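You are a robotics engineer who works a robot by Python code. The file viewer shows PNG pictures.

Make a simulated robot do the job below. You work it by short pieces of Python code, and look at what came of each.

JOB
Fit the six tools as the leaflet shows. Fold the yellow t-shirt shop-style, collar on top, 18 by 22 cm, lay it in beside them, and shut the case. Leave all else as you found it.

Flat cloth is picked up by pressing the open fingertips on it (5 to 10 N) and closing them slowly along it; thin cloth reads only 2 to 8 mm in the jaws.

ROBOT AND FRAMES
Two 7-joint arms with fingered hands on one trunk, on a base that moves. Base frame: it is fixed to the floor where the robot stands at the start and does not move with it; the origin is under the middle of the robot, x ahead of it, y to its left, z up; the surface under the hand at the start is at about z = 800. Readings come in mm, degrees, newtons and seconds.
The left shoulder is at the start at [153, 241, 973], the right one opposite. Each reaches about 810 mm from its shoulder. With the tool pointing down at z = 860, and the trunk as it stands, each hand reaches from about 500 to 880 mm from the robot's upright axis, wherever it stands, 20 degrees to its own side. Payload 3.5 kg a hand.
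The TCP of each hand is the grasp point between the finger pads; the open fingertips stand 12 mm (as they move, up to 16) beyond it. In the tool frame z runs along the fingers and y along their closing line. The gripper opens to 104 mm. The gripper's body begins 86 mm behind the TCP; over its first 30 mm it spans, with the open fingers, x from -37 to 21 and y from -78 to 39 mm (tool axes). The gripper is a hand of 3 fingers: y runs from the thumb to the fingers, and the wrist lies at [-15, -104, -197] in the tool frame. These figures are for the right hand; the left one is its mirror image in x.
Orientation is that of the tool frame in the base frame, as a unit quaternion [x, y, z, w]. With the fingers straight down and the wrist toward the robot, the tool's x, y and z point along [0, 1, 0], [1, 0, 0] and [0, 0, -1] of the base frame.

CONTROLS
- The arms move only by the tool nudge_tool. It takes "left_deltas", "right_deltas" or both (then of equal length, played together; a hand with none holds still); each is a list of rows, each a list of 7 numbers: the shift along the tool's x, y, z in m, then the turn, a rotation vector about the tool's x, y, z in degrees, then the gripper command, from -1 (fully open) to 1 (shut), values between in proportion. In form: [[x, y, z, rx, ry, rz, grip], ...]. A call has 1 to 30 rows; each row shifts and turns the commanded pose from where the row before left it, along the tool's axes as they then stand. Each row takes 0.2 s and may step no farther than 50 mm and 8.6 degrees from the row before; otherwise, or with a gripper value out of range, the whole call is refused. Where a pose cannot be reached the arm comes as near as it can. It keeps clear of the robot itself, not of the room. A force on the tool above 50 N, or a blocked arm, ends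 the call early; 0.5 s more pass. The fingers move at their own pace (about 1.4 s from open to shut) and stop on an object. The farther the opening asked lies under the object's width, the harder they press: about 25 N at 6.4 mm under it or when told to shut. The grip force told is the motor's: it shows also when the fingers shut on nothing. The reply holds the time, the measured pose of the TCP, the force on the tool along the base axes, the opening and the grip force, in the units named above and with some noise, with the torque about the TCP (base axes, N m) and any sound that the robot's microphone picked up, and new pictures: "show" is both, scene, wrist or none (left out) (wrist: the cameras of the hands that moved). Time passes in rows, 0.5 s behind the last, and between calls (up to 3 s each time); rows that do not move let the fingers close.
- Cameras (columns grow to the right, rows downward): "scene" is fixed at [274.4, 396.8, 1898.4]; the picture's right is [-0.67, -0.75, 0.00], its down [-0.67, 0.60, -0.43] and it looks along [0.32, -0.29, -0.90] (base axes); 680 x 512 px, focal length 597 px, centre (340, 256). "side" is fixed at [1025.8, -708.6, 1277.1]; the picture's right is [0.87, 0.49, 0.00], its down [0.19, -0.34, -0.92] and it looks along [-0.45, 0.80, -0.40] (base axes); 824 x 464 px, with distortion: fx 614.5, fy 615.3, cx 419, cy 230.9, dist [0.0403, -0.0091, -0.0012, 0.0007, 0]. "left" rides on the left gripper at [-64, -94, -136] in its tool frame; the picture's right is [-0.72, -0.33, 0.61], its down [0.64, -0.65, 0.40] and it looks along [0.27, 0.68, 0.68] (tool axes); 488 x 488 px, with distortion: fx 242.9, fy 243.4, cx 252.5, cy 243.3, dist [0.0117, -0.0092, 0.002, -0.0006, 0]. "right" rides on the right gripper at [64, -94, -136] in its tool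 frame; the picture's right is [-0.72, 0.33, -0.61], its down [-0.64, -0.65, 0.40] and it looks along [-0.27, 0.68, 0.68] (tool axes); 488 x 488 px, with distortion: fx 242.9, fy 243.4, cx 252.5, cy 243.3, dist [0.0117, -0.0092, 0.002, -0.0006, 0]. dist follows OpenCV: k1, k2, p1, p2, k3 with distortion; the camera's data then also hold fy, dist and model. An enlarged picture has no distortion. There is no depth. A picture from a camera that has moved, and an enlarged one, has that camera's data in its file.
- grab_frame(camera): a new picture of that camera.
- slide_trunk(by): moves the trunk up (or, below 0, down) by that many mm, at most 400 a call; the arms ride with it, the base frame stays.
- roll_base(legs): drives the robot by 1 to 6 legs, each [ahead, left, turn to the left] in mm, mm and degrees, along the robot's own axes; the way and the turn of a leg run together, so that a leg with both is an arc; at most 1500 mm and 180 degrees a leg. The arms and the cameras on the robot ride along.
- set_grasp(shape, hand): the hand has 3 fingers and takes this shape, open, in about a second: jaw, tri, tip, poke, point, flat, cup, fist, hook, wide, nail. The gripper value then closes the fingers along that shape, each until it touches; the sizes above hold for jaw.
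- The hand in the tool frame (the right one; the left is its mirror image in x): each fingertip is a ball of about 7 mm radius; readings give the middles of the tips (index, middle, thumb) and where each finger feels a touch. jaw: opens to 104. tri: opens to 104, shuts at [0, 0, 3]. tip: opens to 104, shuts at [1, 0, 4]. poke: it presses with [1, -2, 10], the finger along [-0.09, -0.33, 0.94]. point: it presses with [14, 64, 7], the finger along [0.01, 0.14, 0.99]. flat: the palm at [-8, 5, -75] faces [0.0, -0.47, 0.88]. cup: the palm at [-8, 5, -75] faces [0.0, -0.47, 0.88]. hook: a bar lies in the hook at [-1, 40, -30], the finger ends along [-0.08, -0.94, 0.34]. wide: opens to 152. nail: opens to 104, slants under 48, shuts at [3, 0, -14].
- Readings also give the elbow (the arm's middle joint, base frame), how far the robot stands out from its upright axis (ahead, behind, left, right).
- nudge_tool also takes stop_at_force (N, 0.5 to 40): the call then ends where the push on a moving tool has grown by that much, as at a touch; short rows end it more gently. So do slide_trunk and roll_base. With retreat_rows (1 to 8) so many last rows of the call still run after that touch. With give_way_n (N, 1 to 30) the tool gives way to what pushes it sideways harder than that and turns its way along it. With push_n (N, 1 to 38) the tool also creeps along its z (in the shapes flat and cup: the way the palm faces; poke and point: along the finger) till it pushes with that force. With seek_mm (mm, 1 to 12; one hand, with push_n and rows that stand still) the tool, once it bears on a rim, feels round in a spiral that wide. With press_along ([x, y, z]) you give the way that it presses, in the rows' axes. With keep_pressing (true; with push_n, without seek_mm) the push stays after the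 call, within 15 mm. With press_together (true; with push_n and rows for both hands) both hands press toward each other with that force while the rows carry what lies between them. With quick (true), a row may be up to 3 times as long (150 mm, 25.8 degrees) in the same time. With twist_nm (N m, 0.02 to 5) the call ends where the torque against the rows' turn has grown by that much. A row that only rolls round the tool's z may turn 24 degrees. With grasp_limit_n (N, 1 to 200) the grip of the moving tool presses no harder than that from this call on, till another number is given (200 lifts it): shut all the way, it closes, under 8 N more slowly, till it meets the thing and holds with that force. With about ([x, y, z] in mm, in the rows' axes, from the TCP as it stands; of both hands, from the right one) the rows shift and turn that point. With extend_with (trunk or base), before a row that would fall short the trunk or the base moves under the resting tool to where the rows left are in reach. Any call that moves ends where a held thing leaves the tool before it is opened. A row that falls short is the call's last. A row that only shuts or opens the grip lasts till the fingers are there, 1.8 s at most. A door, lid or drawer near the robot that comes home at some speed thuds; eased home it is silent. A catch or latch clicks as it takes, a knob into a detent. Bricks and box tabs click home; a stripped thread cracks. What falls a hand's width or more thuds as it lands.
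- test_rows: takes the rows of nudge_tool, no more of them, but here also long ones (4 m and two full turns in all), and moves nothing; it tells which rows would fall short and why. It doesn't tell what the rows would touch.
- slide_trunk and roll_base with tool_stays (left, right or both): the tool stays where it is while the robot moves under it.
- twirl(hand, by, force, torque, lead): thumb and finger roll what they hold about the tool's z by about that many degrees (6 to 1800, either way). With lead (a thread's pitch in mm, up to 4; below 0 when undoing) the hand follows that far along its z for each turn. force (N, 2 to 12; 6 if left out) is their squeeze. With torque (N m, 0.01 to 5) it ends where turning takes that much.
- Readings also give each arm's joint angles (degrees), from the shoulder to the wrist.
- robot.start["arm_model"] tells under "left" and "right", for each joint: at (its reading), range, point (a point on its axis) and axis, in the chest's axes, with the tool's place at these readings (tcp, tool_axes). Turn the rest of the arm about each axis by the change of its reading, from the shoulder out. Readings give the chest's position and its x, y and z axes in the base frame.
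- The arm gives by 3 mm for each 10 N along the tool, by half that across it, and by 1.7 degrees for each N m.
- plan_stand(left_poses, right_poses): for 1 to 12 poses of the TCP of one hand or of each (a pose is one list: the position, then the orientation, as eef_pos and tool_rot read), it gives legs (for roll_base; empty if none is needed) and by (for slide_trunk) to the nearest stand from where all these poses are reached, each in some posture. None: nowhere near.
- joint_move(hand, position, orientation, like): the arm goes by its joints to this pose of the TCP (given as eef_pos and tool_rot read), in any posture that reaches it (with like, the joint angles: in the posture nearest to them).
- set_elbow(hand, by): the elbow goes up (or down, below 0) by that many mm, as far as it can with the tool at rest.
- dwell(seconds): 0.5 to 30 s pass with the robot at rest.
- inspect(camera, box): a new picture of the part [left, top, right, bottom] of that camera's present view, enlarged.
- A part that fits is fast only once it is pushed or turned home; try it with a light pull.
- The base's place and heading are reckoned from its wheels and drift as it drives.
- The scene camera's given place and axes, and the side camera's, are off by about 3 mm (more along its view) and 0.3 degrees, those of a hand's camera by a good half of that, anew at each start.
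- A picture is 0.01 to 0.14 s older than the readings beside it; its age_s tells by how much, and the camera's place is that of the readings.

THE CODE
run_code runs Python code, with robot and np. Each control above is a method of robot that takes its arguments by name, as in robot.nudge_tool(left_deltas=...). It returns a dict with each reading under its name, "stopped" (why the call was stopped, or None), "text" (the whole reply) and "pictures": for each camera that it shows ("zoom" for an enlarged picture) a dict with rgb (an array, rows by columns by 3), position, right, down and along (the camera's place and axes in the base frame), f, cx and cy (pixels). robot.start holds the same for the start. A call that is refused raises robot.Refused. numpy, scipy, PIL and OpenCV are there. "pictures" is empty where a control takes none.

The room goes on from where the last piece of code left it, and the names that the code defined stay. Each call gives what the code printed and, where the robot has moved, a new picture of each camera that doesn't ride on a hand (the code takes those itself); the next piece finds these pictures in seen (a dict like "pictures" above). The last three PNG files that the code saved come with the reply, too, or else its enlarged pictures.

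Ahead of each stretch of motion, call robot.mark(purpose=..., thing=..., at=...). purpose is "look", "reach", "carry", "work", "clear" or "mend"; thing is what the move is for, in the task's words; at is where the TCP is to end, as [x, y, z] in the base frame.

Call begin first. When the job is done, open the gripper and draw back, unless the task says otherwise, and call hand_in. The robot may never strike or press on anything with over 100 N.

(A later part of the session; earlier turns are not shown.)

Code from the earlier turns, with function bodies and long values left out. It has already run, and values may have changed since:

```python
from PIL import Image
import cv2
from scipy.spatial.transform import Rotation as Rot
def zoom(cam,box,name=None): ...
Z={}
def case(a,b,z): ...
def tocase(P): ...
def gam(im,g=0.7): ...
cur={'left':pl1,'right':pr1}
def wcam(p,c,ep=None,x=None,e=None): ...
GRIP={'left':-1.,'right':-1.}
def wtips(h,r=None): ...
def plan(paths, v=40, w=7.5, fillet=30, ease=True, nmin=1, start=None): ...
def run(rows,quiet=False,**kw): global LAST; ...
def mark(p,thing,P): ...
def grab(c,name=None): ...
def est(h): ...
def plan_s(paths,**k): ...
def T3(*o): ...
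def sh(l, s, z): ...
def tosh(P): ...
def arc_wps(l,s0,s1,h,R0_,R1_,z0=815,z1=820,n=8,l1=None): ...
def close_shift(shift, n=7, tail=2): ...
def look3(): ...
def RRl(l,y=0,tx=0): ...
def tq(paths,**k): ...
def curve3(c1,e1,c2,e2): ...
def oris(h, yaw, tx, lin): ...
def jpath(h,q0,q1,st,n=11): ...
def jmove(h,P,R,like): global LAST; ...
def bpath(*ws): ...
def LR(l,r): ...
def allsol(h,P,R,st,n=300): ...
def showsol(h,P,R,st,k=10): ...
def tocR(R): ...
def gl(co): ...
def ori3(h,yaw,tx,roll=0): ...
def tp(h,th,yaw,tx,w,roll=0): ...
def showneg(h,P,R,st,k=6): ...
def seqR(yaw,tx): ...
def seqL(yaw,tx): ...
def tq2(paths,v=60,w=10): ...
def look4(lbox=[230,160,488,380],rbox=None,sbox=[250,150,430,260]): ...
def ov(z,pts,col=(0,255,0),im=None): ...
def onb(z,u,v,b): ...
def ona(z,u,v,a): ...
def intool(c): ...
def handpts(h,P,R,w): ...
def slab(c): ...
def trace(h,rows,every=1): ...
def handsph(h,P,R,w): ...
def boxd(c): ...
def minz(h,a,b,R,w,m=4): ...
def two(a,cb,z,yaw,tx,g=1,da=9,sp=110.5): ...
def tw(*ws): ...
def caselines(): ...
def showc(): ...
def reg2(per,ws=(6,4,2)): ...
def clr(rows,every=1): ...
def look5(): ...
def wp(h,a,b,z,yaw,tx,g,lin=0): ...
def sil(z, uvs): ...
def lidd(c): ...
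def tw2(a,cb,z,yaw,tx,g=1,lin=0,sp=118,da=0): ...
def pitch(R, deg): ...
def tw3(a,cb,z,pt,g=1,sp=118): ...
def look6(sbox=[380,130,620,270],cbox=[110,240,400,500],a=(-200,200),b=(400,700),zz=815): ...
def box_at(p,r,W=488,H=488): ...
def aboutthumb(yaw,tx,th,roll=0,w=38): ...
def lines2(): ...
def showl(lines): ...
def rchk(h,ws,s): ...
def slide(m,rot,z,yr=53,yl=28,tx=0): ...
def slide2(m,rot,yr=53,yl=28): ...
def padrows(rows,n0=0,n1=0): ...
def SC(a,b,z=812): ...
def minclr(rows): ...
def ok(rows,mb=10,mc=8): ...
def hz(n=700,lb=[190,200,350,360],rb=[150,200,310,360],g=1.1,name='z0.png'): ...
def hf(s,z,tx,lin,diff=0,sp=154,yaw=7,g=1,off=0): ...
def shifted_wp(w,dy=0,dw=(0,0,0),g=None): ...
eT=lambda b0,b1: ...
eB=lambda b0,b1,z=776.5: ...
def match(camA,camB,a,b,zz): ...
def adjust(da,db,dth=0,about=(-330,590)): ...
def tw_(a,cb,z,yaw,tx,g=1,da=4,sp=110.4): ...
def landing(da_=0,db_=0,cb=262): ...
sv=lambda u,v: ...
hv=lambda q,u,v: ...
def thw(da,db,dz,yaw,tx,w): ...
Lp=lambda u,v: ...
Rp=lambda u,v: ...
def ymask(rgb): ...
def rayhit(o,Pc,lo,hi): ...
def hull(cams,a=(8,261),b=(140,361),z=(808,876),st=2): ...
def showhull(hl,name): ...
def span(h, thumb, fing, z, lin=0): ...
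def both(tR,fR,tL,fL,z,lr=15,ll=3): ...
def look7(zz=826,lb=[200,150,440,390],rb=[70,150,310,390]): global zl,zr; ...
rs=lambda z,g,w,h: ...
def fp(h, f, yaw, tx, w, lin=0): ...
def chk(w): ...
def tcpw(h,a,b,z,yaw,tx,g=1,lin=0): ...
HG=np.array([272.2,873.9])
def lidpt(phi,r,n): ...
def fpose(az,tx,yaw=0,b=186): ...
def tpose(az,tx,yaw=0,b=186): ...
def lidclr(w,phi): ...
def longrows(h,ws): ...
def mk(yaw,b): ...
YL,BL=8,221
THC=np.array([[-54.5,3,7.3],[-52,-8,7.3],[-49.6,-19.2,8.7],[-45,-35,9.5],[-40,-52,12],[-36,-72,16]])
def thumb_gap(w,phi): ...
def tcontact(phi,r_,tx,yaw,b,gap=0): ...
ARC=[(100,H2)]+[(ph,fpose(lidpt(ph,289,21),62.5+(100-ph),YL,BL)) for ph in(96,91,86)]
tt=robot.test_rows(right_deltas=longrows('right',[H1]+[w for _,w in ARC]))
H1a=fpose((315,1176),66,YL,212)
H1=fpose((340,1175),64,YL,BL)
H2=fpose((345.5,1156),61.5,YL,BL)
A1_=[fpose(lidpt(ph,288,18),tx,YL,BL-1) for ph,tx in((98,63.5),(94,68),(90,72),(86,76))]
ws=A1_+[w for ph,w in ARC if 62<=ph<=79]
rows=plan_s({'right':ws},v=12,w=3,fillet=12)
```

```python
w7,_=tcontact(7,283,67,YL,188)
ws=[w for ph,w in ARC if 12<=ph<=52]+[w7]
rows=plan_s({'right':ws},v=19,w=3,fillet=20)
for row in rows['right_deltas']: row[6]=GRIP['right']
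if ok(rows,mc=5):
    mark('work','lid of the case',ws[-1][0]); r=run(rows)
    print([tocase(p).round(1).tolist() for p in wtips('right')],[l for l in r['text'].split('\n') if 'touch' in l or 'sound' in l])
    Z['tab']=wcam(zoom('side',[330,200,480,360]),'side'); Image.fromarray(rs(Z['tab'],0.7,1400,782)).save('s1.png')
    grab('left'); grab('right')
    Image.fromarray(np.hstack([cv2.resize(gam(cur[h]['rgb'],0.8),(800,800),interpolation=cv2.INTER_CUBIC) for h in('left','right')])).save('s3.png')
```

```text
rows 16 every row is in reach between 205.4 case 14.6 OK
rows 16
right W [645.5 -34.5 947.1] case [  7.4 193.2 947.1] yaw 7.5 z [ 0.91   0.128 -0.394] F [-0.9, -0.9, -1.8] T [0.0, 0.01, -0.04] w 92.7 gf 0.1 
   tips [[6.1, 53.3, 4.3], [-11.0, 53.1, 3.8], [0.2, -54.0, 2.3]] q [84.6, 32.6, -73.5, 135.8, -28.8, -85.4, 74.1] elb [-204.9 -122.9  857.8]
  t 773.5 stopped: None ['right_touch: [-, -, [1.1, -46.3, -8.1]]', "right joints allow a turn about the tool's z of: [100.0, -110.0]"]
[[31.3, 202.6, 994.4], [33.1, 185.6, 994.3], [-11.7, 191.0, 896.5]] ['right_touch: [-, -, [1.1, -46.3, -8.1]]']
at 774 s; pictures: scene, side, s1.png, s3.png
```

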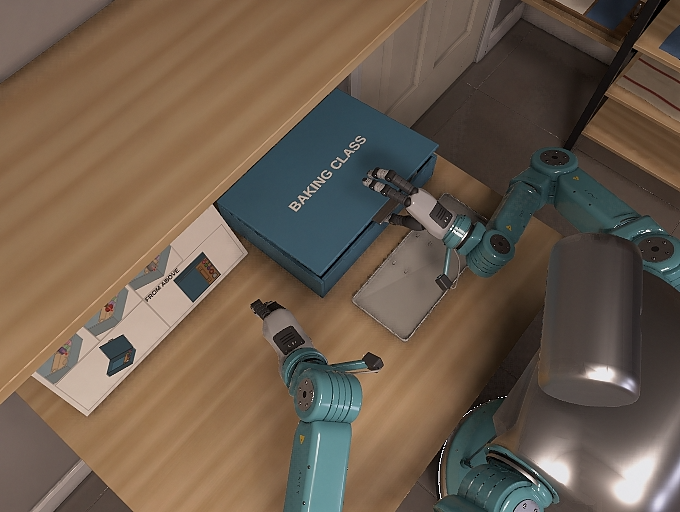

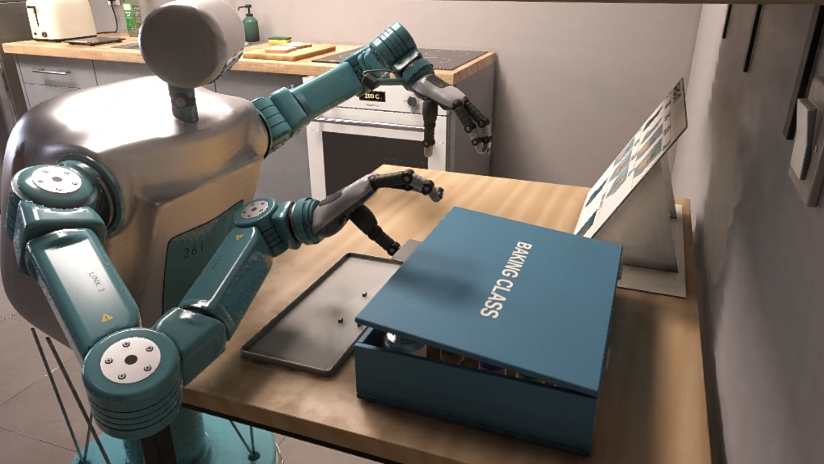

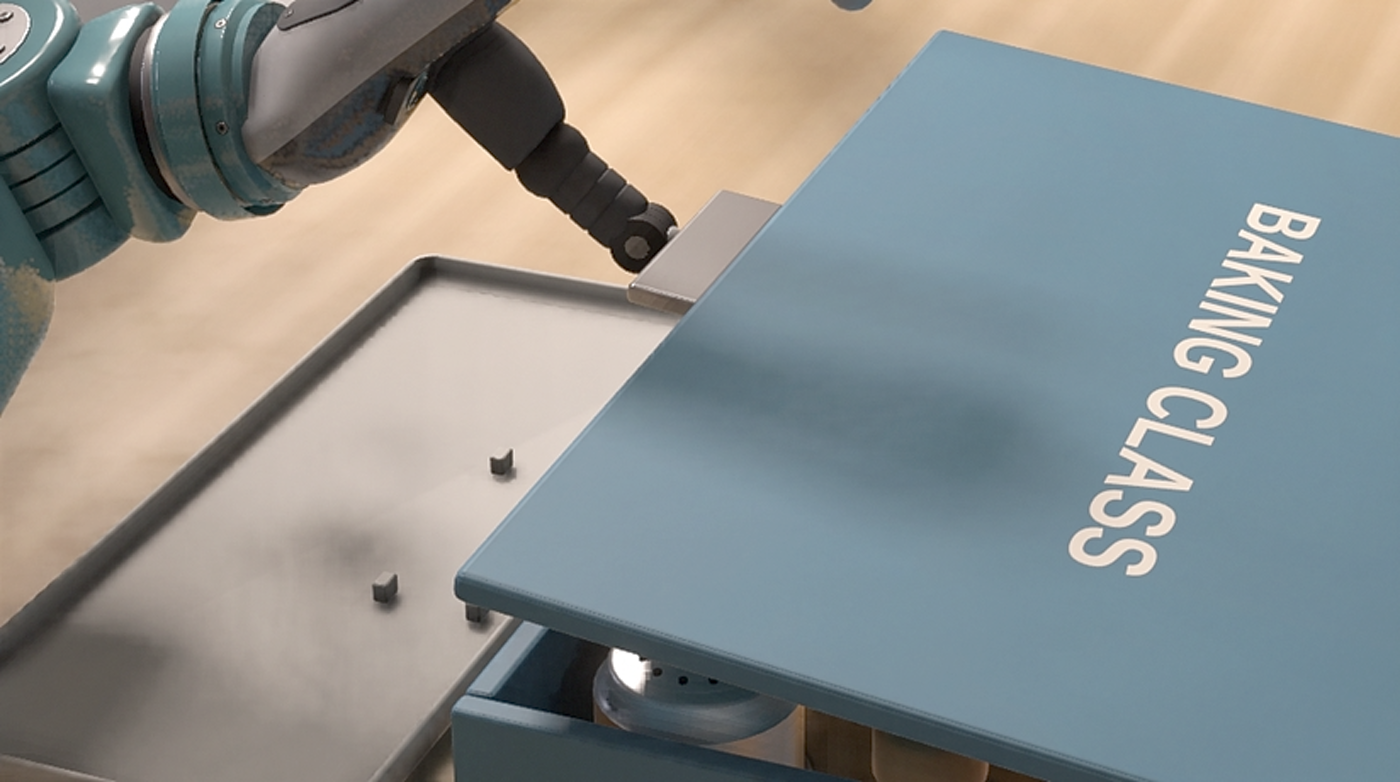

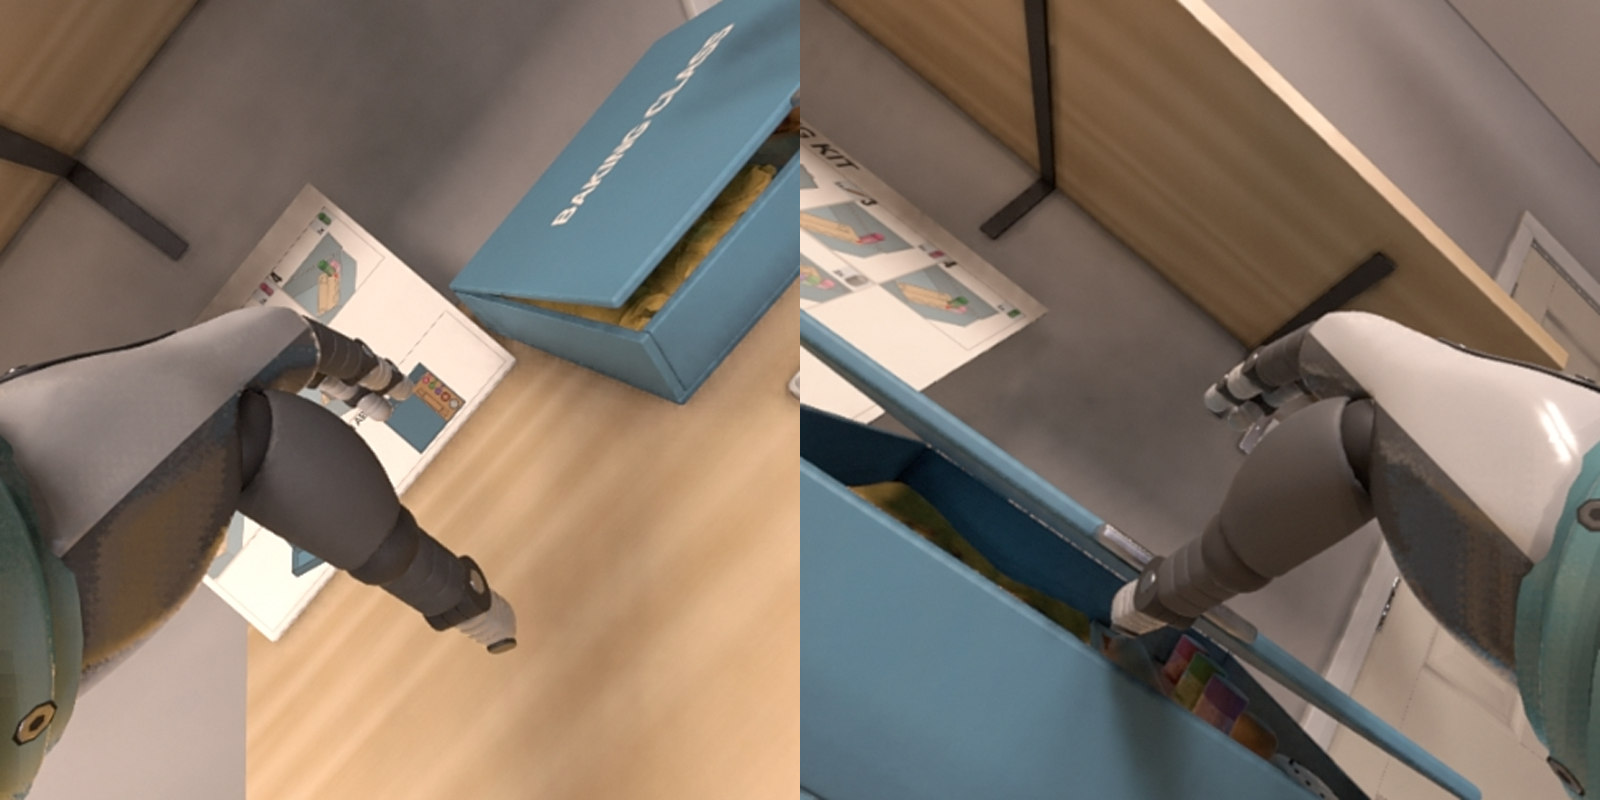

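```python
wa,_=tcontact(3,283.5,63,YL,188); wb,_=tcontact(0,284,60,YL,188); wc=(wb[0]+case(-1.5,0,-4)-case(0,0,0),wb[1],wb[2])
for w,ph in((wa,3),(wb,0),(wc,0)): print(tocase(w[0]).round(1),lidclr(w,ph),'wrist',tocase(w[0]+w[1]@np.array([-15,-104,-197])).round())
r1=plan_s({'right':[wa]},v=6,w=2,ease=False); r2=plan({'right':[wb,wc]},v=3,w=1,fillet=2,ease=False,start={'right':wa[:2]})
rows={'right_deltas':r1['right_deltas']+r2['right_deltas']}
for row in rows['right_deltas']: row[6]=GRIP['right']
if ok(rows,mc=3):
    mark('work','lid of the case',wc[0]); r=run(rows)
    print([tocase(p).round(1).tolist() for p in wtips('right')],[l for l in r['text'].split('\n') if 'touch' in l or 'sound' in l])
    Z['tab']=wcam(zoom('side',[330,220,630,440]),'side'); Image.fromarray(rs(Z['tab'],0.7,1400,782)).save('s1.png')
    grab('left'); grab('right')
    Image.fromarray(np.hstack([cv2.resize(gam(cur[h]['rgb'],0.8),(800,800),interpolation=cv2.INTER_CUBIC) for h in('left','right')])).save('s3.png')
```

```text
[  9.9 193.3 923.6] thumb 2.0 fingers 64.7 rest 71.0 | T(r,n) [284. -18.] F [242.  80.] | top 1003 low 864 case 5.0 wrist [-209.  148.  920.]
[ 12.3 193.7 905.4] thumb 2.3 fingers 57.6 rest 69.1 | T(r,n) [285. -20.] F [233.  73.] | top 985 low 847 case 5.3 wrist [-206.  148.  914.]
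[ 10.8 193.7 901.4] thumb 6.5 fingers 53.6 rest 66.5 | T(r,n) [286. -24.] F [234.  69.] | top 981 low 843 case 6.8 wrist [-208.  148.  910.]
rows 12 every row is in reach between 248.1 case 5.0 OK
rows 12
right W [649.4 -32.8 901.7] case [ 11.5 194.3 901.7] yaw 8.3 z [ 0.861  0.12  -0.494] F [0.4, 0.0, -0.3] T [-0.02, 0.01, 0.01] w 92.6 gf 0.2 
   tips [[6.1, 53.3, 4.3], [-11.0, 53.1, 3.8], [-0.8, -52.7, 3.1]] q [81.6, 32.9, -74.9, 134.0, -26.4, -85.0, 74.9] elb [-213.2 -123.3  846.7]
  t 776.4 stopped: None ["right joints allow a turn about the tool's z of: [100.0, -110.0]", 'heard: click']
[[40.4, 204.7, 945.8], [42.2, 187.7, 946.0], [-11.5, 190.1, 854.3]] []
at 776 s; pictures: scene, side, s1.png, s3.png
```

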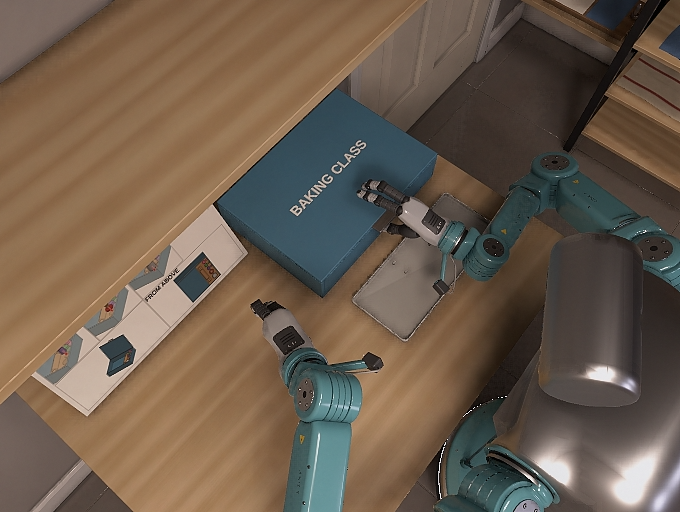

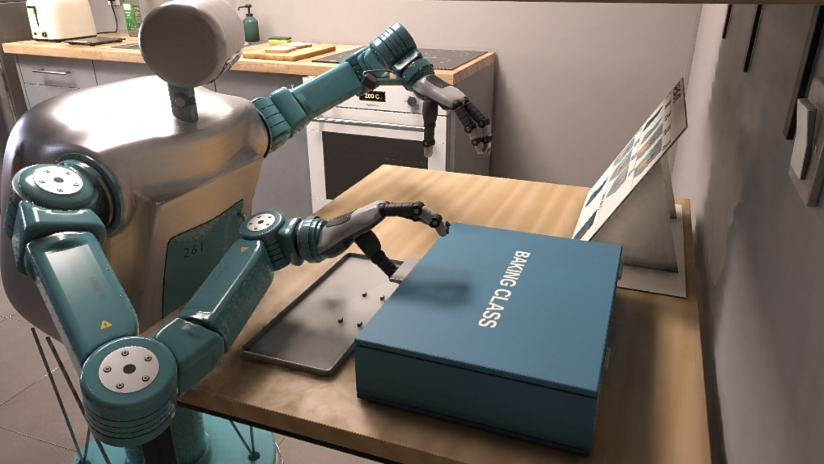

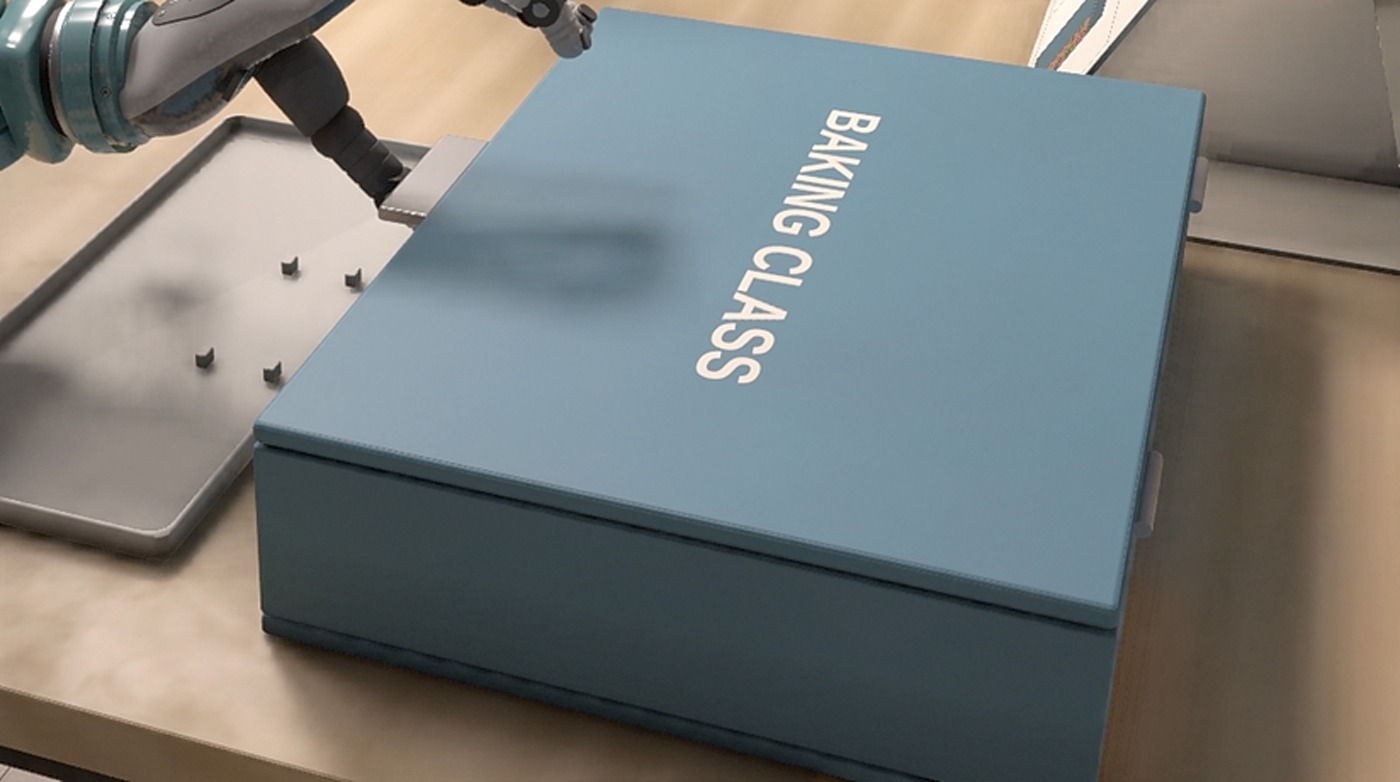

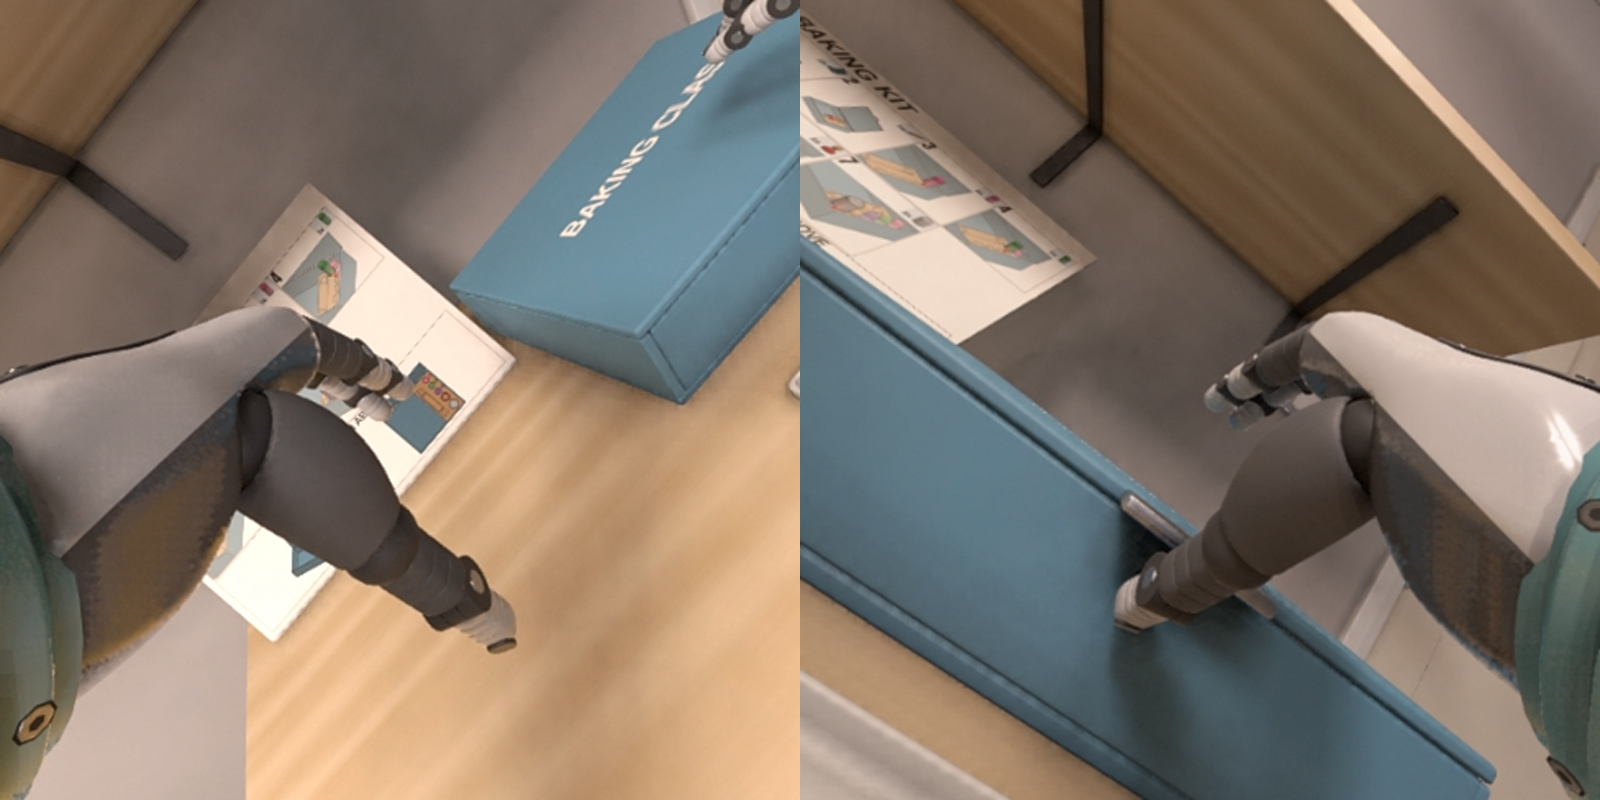

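```python
P,R=est('right'); c0=tocase(P)
W1=(case(c0[0]-17,c0[1]-2,c0[2]+6),R,GRIP['right']); W2=(case(c0[0]-28,c0[1]-8,c0[2]+45),oris('right',10,55,0),-1); W3=(case(-30,160,1005),oris('right',12,38,0),-1)
rows=plan_s({'right':[W1,W2,W3]},v=14,w=4,fillet=12)
for i,row in enumerate(rows['right_deltas']): row[6]=GRIP['right'] if i<4 else -1.
Pq,Rq=est('right')
for row in rows['right_deltas']:
    Pq=Pq+Rq@np.array(row[:3])*1000; Rq=Rq@Rot.from_rotvec(np.radians(row[3:6])).as_matrix(); print(round(thumb_gap((Pq,Rq,0),0),1),end=' ')
if ok(rows,mc=5):
    mark('clear','lid of the case',W3[0]); r=run(rows)
    zs3=wcam(zoom('side',[330,300,630,464]),'side'); Image.fromarray(rs(zs3,0.7,1648,920)).save('s1.png')
    Image.fromarray(np.hstack([robot.start['pictures']['scene']['rgb'],grab('scene')['rgb']])).save('s2.png')
    Image.fromarray(np.vstack([robot.start['pictures']['side']['rgb'],grab('side')['rgb']])).save('s3.png')
```

```text
5.7 8.1 7.6 13.5 23.8 36.9 50.4 64.1 78.1 89.3 94.3 rows 11 every row is in reach between 237.4 case 11.6 OK
rows 11
right W [ 613.2  -72.7 1004.8] case [ -30.5  160.4 1004.8] yaw 11.9 z [ 0.599  0.134 -0.79 ] F [-0.8, 0.2, -0.2] T [0.01, 0.0, -0.02] w 97.2 gf 0.1 
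   tips [[6.1, 56.9, 3.6], [-11.2, 59.1, 3.7], [0.2, -58.9, 1.1]] q [101.6, 32.8, -47.3, 137.3, 33.6, -102.0, 61.1] elb [-181.7 -127.6  944.7]
  t 778.8 stopped: None ["right joints allow a turn about the tool's z of: [90.0, -240.0]"]
at 782 s; pictures: scene, side, s1.png, s2.png, s3.png
```

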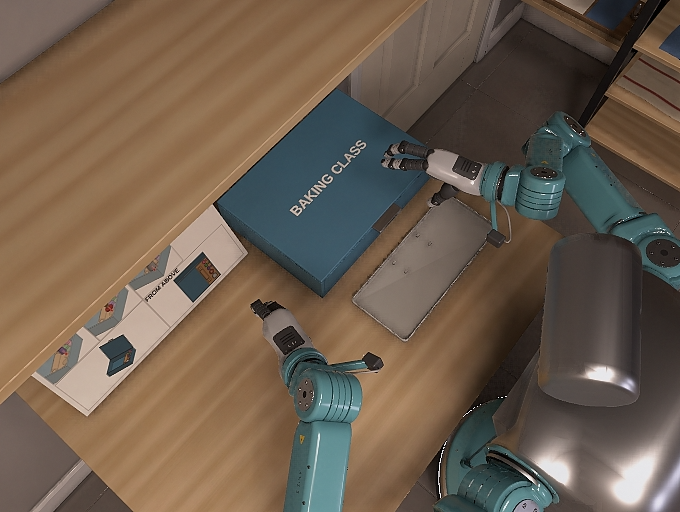

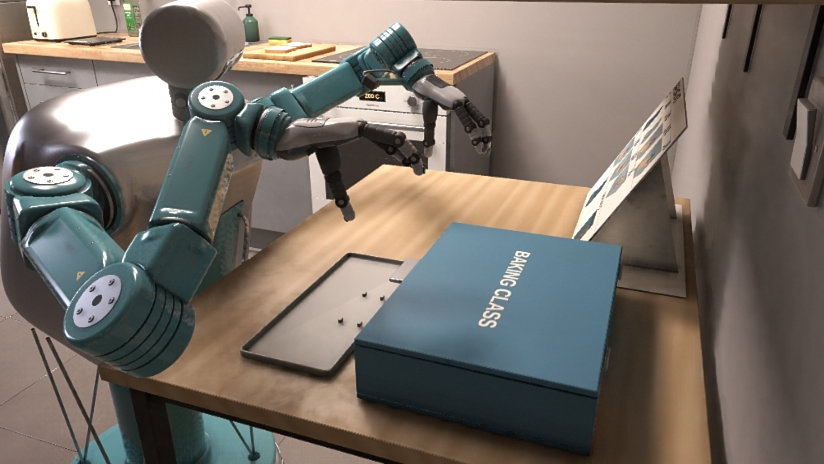

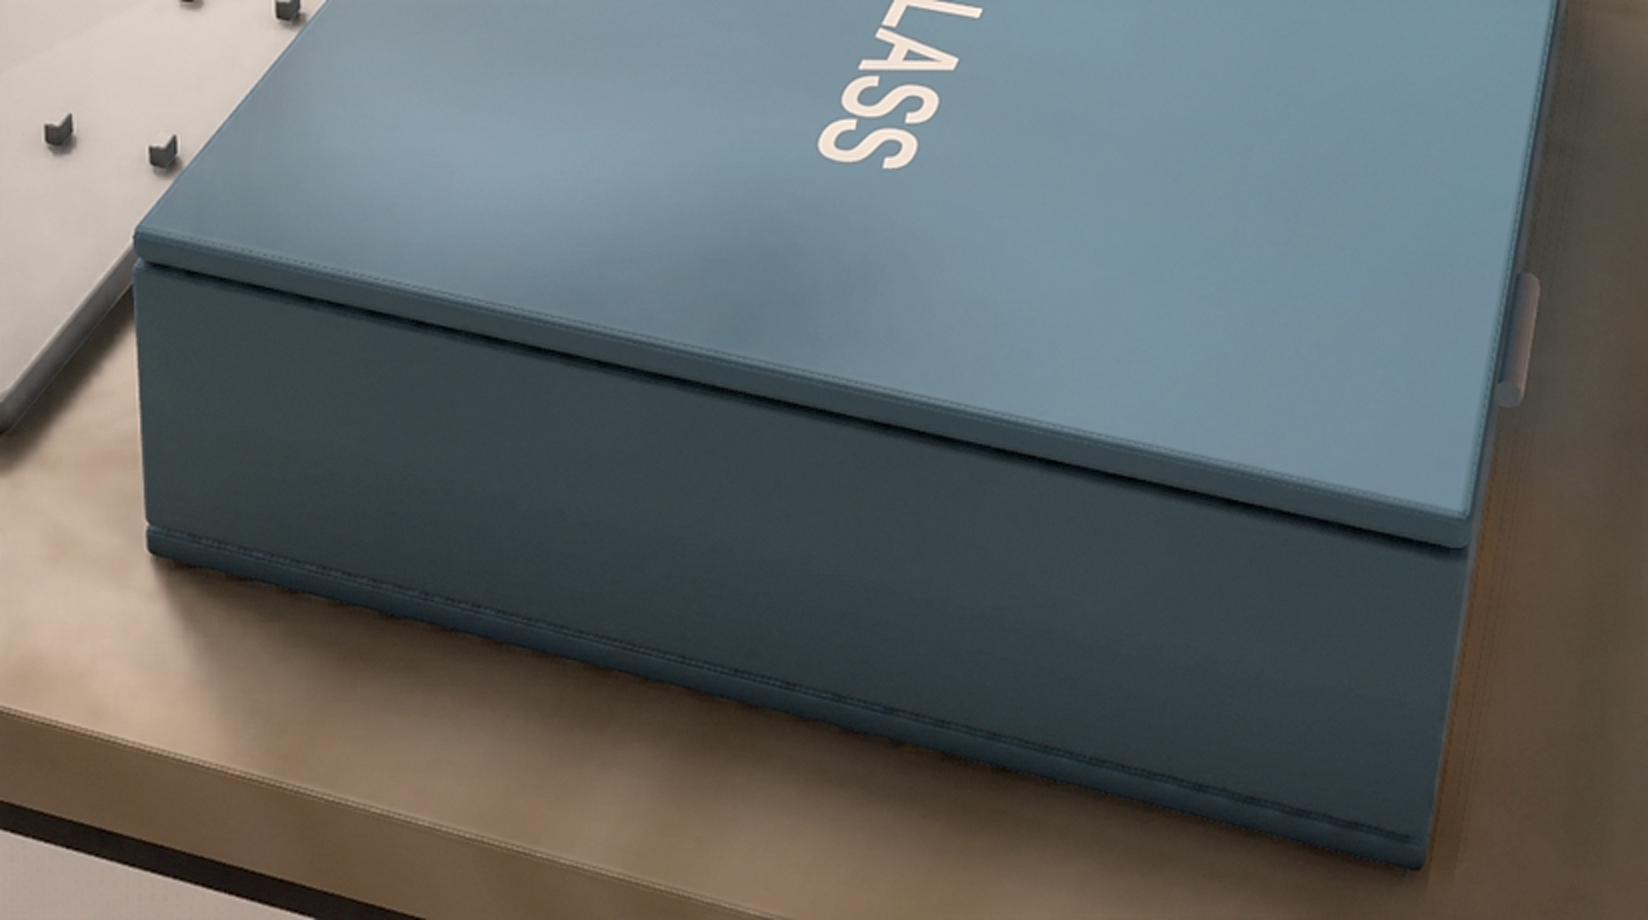

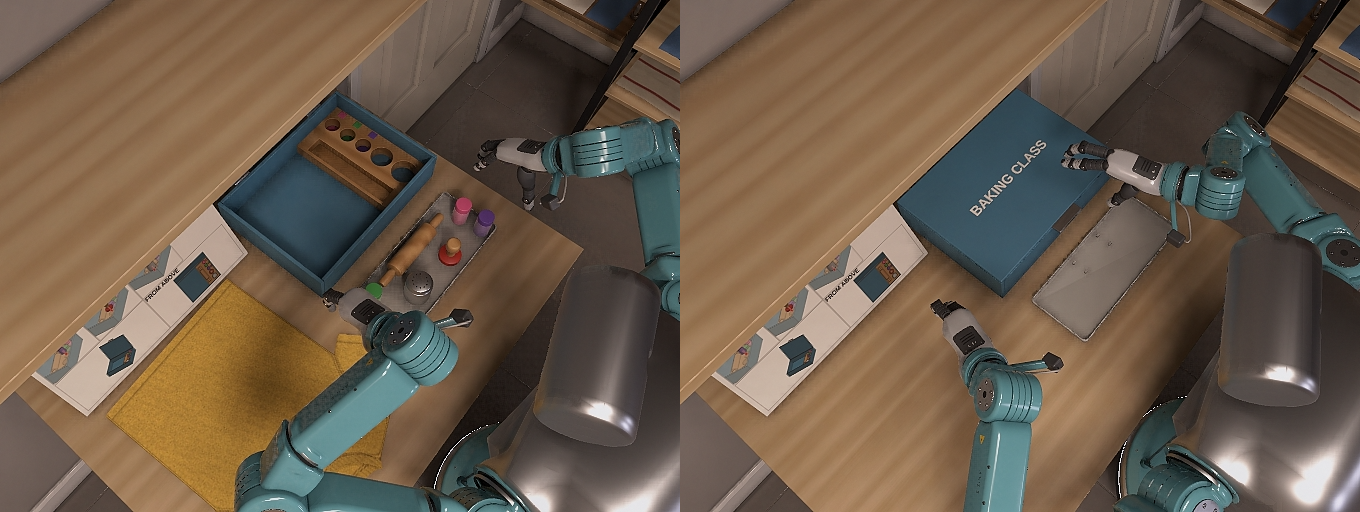

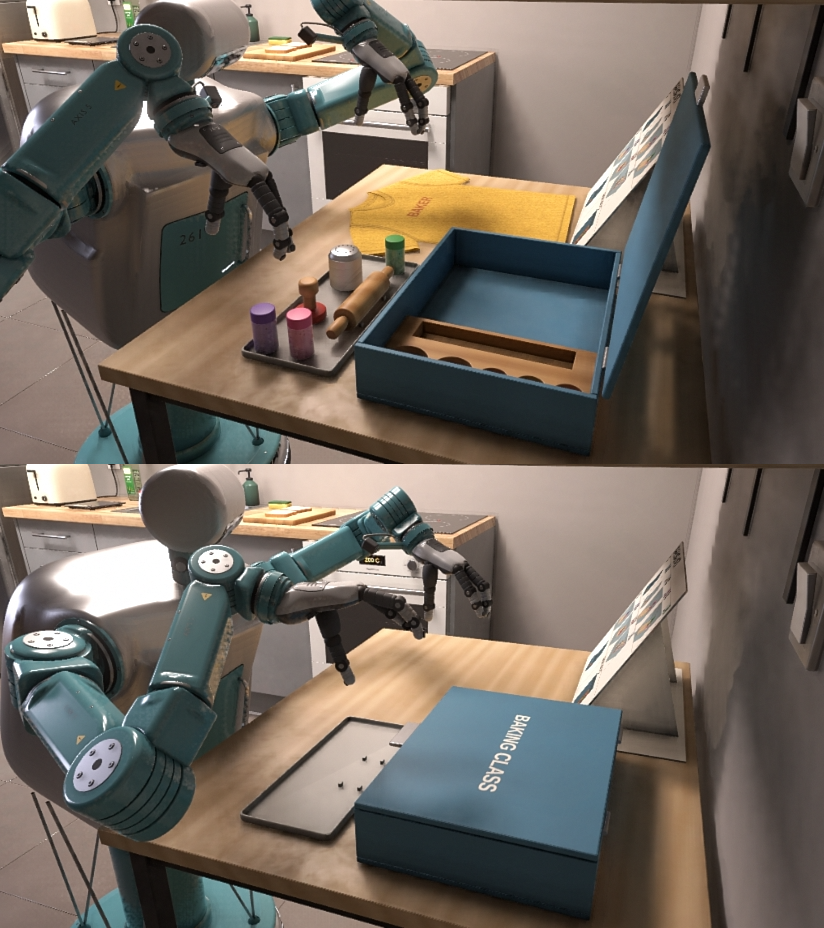

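Request:
hand_in()

```text
Handed in.
```

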